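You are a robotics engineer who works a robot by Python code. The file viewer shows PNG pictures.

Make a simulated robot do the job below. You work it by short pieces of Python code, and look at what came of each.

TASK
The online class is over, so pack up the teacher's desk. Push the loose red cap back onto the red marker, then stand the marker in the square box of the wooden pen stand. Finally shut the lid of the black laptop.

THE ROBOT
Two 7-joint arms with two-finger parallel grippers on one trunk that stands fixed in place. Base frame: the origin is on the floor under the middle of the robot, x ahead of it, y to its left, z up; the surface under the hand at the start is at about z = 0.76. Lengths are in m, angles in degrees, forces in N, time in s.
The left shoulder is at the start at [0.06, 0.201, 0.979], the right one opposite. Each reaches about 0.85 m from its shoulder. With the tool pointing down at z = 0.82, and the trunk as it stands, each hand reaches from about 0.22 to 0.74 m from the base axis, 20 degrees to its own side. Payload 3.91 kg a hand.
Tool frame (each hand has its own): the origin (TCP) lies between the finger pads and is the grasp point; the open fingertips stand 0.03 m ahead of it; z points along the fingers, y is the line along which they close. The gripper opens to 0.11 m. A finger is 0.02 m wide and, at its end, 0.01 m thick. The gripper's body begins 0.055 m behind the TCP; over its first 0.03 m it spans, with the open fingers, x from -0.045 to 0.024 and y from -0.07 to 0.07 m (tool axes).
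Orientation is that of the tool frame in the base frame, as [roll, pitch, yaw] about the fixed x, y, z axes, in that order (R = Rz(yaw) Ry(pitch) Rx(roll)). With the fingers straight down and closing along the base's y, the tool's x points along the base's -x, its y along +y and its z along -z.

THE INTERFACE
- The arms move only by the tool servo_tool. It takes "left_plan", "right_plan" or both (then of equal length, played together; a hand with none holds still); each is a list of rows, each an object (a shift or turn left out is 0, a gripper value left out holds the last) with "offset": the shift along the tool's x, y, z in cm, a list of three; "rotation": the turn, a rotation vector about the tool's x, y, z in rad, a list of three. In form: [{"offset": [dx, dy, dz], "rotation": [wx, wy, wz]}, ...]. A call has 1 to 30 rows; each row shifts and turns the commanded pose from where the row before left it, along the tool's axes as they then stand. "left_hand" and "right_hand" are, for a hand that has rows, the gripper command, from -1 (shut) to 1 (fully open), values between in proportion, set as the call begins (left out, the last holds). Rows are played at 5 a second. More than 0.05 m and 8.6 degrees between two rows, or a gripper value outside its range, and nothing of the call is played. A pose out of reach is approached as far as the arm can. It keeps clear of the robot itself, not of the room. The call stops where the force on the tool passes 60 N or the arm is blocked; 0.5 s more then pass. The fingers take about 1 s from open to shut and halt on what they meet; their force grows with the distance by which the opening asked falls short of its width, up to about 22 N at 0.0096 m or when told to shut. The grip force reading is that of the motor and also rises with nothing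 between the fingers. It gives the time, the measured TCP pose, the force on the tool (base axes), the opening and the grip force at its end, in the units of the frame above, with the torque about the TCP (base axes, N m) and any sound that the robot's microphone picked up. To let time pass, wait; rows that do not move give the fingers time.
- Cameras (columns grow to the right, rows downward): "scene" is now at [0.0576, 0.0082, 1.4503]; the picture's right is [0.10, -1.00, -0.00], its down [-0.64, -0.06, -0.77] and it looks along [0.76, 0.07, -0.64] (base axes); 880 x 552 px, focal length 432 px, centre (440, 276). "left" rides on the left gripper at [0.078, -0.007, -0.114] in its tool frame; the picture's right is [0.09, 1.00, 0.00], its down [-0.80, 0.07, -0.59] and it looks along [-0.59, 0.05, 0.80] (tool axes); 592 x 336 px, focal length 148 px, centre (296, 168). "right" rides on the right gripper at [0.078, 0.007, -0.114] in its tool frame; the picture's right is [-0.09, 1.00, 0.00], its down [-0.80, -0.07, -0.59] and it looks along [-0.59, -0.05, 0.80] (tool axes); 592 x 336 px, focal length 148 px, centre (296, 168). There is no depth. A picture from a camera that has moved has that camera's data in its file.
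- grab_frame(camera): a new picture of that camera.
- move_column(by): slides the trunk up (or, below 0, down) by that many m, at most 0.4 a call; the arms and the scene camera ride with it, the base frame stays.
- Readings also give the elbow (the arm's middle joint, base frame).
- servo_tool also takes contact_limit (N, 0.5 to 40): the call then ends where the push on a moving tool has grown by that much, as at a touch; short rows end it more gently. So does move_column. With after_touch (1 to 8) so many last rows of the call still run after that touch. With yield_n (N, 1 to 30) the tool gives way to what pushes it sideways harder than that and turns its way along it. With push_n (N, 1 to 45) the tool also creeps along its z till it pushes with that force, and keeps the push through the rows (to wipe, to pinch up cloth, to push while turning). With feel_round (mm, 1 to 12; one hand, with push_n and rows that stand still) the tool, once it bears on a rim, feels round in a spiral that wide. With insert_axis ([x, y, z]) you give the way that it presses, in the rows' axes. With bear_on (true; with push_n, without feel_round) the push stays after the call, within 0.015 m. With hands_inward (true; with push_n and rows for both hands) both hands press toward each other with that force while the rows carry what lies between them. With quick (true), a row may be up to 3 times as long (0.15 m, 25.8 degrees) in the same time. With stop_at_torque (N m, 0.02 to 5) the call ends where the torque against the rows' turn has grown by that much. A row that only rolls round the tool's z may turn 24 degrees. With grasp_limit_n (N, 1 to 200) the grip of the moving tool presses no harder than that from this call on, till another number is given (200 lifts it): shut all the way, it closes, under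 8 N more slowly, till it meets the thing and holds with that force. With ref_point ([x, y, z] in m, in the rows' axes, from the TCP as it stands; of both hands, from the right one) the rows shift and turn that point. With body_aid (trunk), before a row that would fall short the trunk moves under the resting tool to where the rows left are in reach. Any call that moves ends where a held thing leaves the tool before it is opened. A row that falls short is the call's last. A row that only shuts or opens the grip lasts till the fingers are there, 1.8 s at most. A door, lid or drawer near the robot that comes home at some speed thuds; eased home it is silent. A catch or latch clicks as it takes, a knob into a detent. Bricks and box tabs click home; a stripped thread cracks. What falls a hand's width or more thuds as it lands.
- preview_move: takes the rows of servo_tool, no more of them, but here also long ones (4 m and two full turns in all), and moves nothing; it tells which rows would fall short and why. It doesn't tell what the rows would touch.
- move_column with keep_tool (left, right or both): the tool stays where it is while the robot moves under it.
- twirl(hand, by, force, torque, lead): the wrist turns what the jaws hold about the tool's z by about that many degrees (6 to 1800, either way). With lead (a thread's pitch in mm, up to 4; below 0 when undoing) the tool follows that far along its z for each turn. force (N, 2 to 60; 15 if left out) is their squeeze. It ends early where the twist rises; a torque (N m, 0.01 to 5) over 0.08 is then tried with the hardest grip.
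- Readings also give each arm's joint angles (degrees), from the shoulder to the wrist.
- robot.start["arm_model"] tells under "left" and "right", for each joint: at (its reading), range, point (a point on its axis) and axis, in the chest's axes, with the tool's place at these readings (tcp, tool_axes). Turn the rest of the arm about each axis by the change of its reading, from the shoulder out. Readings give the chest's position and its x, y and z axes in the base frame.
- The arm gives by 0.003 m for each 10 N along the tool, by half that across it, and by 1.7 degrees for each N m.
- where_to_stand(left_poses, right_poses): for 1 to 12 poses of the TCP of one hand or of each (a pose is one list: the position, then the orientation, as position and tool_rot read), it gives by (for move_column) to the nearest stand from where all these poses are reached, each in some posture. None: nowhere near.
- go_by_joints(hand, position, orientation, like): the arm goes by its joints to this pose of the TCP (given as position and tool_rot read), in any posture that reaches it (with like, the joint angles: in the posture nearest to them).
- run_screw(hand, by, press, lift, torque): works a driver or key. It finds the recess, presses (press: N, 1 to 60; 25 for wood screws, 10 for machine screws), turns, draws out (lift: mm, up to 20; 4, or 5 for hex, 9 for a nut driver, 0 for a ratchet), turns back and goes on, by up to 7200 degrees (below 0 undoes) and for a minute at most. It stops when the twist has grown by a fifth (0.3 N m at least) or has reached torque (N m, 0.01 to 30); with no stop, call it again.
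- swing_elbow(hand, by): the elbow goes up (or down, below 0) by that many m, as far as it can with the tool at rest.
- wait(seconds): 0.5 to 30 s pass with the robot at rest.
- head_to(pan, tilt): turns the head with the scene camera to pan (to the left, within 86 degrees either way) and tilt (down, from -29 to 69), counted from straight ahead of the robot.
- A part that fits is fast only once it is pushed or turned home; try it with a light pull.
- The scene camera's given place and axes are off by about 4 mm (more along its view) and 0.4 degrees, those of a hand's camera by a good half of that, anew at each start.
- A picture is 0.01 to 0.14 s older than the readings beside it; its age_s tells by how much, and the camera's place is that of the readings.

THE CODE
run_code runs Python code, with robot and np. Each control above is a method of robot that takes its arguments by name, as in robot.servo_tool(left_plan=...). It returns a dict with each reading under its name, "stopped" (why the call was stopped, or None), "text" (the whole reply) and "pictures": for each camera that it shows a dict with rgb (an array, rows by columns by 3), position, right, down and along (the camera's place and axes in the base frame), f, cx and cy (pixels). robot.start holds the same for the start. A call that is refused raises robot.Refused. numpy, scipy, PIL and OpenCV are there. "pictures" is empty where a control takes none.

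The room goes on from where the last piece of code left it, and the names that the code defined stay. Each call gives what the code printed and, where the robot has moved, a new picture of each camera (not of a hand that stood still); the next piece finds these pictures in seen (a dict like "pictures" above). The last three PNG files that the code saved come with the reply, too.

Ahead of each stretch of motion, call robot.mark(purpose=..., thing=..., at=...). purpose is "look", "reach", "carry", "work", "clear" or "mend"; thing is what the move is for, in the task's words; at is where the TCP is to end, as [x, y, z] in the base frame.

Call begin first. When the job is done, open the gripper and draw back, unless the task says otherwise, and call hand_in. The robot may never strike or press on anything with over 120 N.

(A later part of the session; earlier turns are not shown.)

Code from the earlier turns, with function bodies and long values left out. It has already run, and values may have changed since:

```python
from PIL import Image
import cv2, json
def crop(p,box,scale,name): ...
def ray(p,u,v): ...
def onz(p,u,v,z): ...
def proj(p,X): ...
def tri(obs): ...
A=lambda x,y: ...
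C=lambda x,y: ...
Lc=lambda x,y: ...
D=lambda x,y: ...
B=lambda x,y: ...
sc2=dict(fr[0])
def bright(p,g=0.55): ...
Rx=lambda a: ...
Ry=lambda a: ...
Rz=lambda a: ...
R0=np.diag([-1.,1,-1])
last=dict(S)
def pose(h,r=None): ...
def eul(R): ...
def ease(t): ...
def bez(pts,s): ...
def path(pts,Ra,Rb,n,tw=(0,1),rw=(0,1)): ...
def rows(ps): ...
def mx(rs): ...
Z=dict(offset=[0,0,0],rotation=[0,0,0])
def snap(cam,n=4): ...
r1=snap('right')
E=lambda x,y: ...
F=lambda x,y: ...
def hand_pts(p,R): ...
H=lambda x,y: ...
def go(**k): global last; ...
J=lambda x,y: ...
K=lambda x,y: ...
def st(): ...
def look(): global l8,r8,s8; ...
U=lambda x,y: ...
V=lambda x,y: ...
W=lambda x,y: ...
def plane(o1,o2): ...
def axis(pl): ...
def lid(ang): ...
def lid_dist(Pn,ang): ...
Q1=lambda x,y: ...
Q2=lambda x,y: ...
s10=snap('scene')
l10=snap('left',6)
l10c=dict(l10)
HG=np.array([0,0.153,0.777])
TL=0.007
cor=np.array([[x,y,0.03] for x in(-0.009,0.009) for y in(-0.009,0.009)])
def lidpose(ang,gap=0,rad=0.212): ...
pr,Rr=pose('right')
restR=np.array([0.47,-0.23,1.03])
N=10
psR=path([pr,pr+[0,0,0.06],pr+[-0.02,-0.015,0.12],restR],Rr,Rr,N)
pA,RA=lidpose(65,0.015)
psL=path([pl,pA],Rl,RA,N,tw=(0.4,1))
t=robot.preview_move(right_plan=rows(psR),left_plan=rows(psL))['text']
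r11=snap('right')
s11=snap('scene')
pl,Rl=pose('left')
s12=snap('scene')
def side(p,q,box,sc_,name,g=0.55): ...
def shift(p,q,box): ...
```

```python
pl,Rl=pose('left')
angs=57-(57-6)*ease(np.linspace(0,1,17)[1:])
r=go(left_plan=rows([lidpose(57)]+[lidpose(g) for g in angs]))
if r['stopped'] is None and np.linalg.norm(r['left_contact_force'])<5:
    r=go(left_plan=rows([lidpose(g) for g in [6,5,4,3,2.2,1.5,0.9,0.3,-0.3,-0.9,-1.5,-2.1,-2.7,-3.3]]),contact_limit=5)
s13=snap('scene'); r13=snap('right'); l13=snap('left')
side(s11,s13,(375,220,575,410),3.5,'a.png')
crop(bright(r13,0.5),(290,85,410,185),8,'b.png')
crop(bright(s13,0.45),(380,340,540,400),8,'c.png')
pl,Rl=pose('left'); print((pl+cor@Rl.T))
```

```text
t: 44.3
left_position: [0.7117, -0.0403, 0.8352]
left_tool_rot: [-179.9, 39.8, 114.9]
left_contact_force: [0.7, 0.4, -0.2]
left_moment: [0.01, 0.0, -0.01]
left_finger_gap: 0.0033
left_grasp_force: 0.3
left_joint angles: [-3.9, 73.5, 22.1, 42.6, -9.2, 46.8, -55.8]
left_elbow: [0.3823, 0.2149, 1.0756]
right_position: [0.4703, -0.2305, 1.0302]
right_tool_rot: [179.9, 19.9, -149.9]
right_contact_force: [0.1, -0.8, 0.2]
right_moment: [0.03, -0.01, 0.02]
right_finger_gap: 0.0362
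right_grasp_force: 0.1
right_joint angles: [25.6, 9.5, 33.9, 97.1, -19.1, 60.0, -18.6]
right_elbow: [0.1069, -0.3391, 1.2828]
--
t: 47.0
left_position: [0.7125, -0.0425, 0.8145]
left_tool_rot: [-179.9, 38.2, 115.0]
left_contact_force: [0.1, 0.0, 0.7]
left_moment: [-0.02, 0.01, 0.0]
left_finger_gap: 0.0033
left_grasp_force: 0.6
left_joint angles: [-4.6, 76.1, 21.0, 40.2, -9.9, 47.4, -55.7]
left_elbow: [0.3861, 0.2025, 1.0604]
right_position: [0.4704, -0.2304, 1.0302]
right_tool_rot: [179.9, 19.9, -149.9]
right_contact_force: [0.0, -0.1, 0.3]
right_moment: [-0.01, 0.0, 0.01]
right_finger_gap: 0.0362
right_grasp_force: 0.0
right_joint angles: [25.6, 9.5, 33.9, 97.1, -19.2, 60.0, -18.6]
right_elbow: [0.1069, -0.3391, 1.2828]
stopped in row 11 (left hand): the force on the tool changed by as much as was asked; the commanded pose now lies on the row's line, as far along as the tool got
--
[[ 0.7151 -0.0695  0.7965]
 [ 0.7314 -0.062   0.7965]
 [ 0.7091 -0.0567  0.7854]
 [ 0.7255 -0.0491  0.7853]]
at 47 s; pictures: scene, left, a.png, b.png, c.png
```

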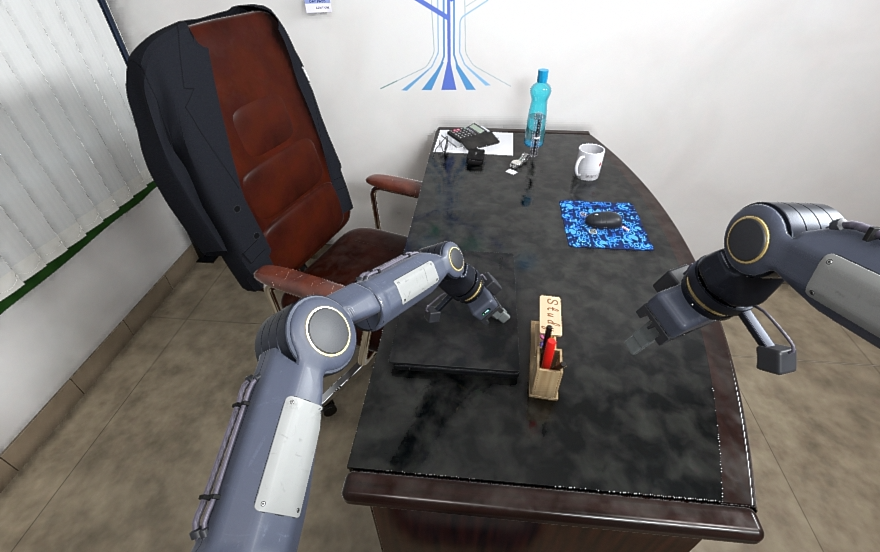

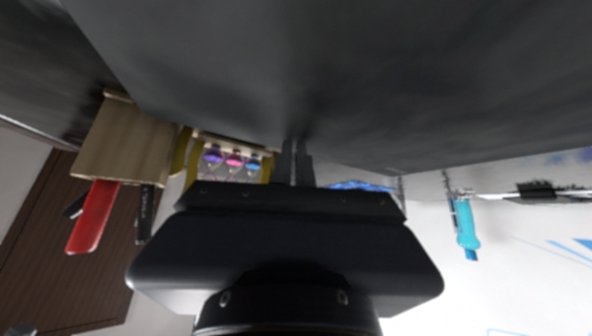

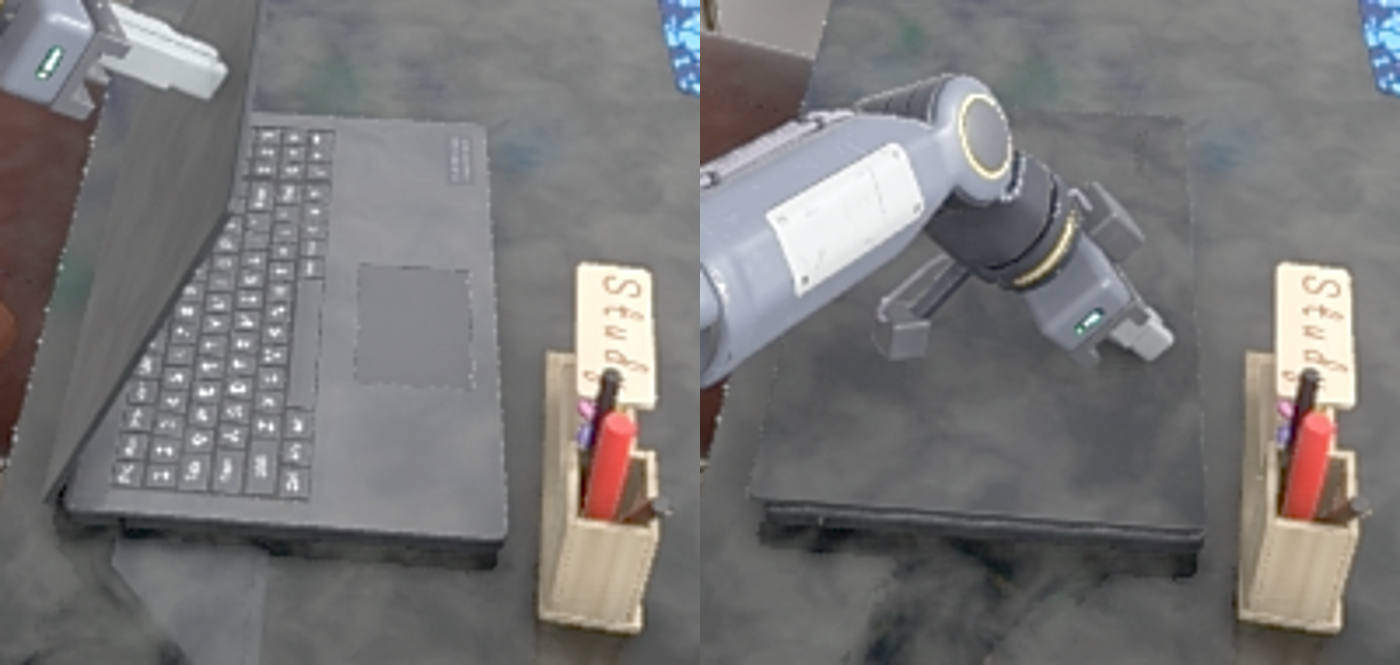

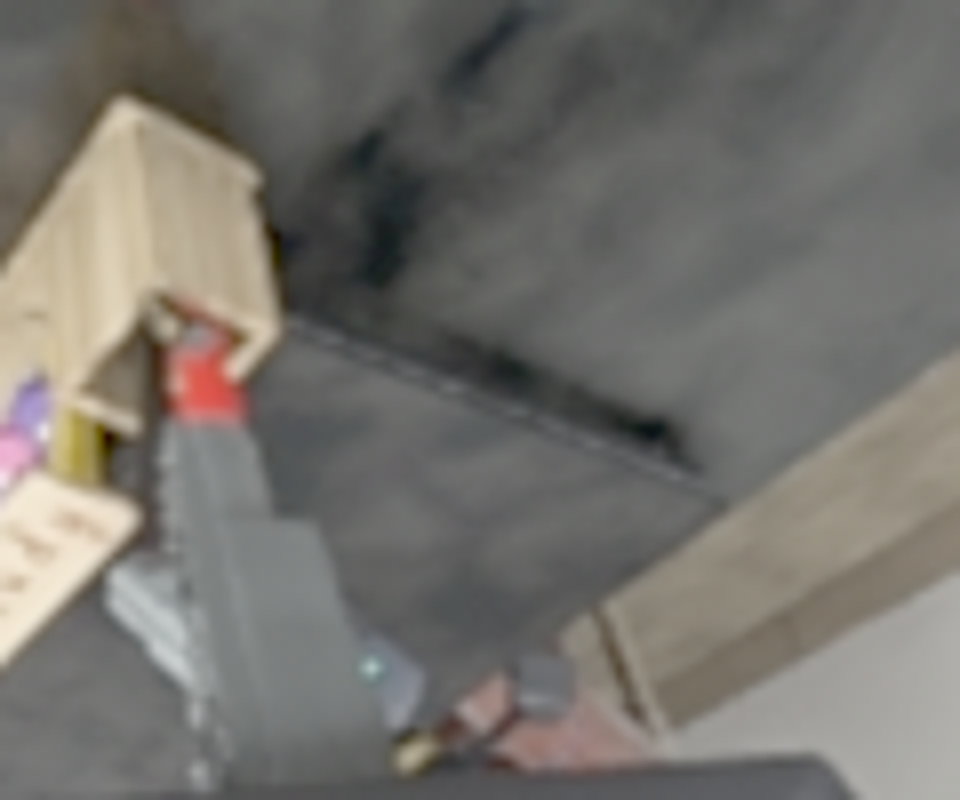

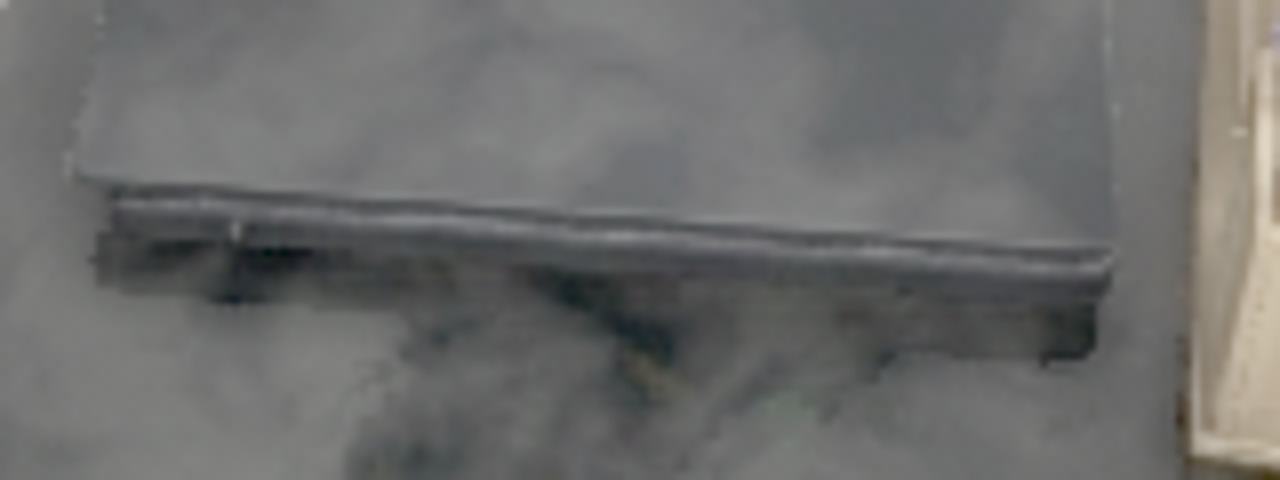

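```python
pl,Rl=pose('left')
restL=np.array([0.53,0.17,1.02])
rL=rows(path([pl,pl+[-0.01,0.02,0.10],restL],Rl,Rl,13)); print(mx(rL))
t=robot.preview_move(left_plan=rL)['text']; print(t)
robot.mark(purpose='clear',thing='lid of the black laptop',at=restL.tolist())
r=go(left_plan=rL,left_hand=1,right_plan=[Z]*len(rL),right_hand=1)
s14=snap('scene')
side(sc2,s14,(375,220,575,410),3.5,'a.png')
side(sc2,s14,(410,60,670,260),2.7,'b.png',1)
crop(bright(s14,0.45),(380,320,580,410),7,'c.png')
```

```text
(np.float64(4.119701514596883), np.float64(0.0))
every row is in reach
t: 50.5
left_position: [0.5295, 0.1692, 1.0184]
left_tool_rot: [-179.8, 38.5, 115.2]
left_contact_force: [0.3, 0.8, 0.6]
left_moment: [0.04, 0.04, 0.0]
left_finger_gap: 0.1103
left_grasp_force: 0.1
left_joint angles: [24.0, 22.6, 30.7, 88.1, 3.7, 55.8, -66.3]
left_elbow: [0.1815, 0.3582, 1.2541]
right_position: [0.4705, -0.2299, 1.0301]
right_tool_rot: [179.6, 19.8, -149.9]
right_contact_force: [0.7, -0.1, -0.1]
right_moment: [-0.02, 0.01, -0.03]
right_finger_gap: 0.1096
right_grasp_force: 0.1
right_joint angles: [25.6, 9.8, 33.8, 96.8, -19.1, 60.3, -18.6]
right_elbow: [0.1128, -0.3371, 1.2819]
--
at 51 s; pictures: scene, right, left, a.png, b.png, c.png
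```

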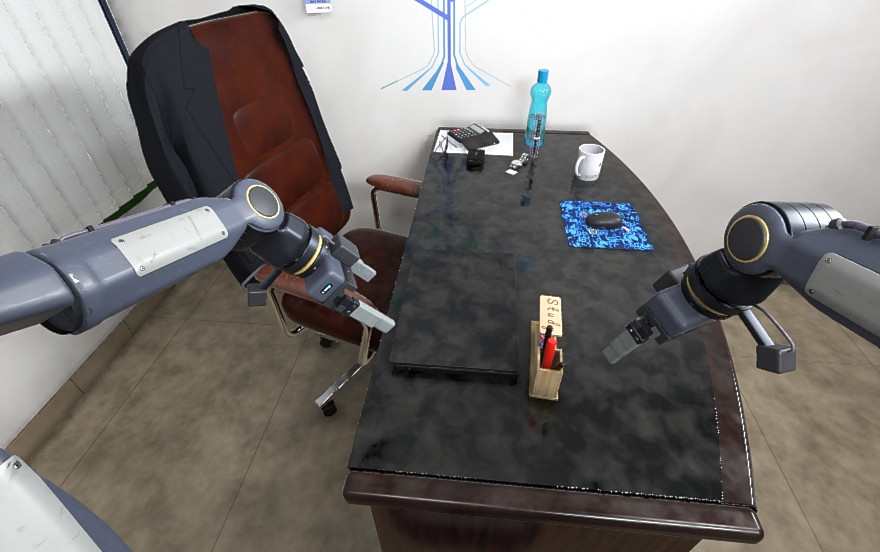

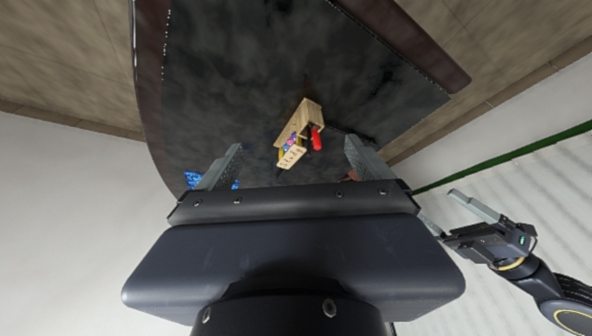

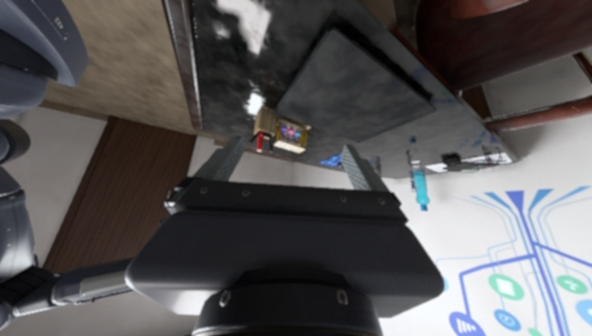

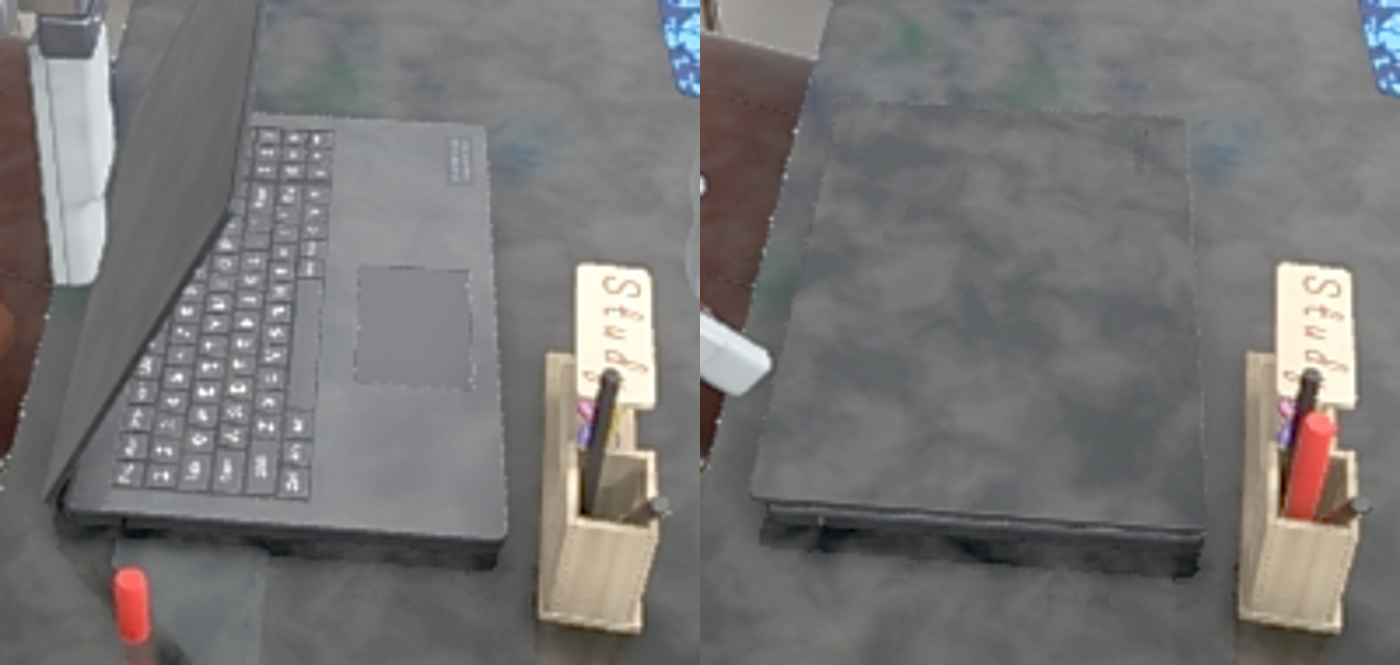

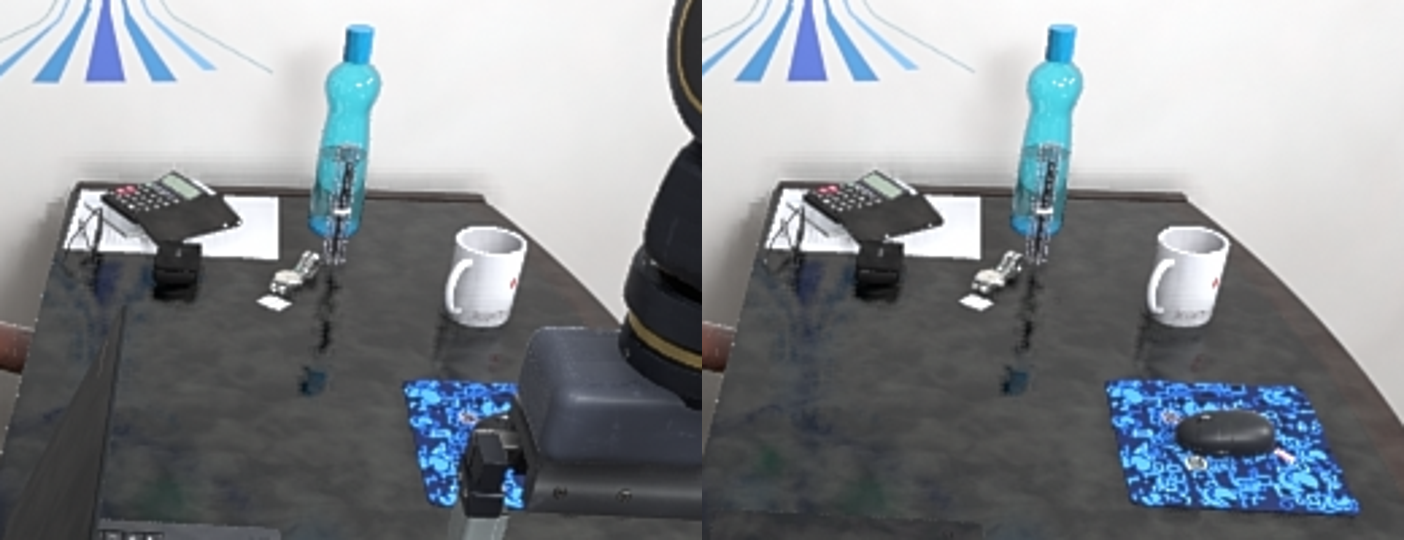

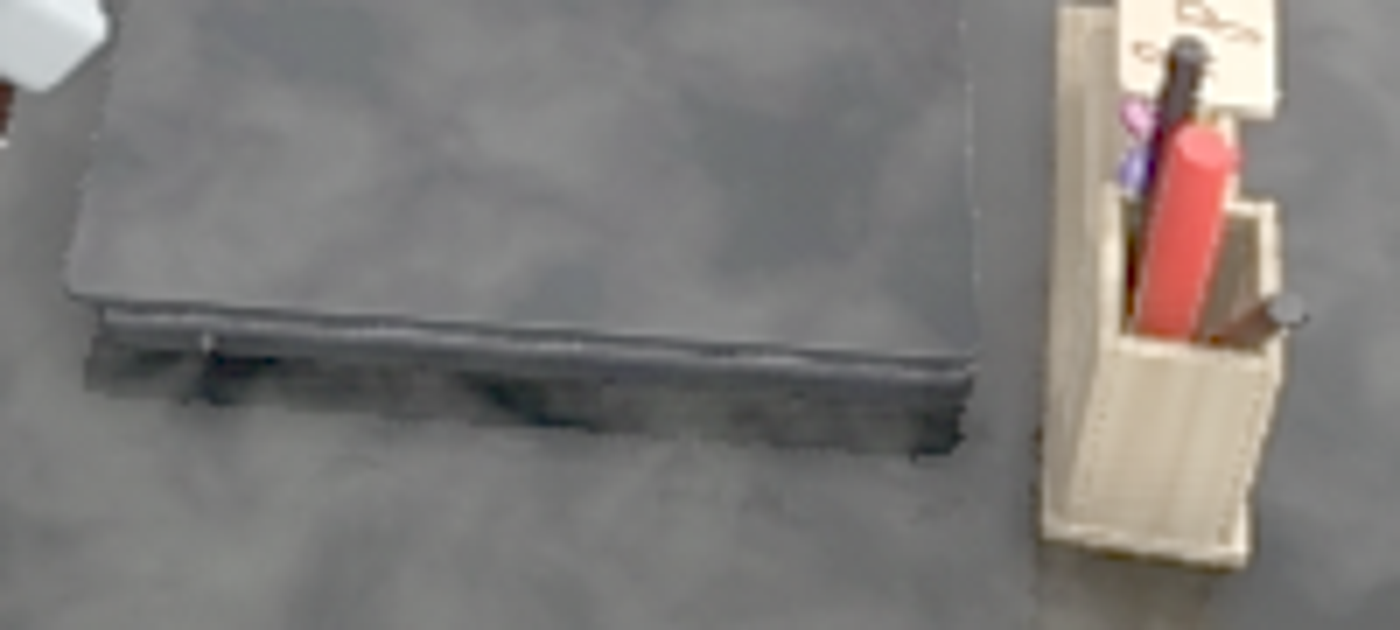

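Request:
hand_in()

```text
Handed in.
```

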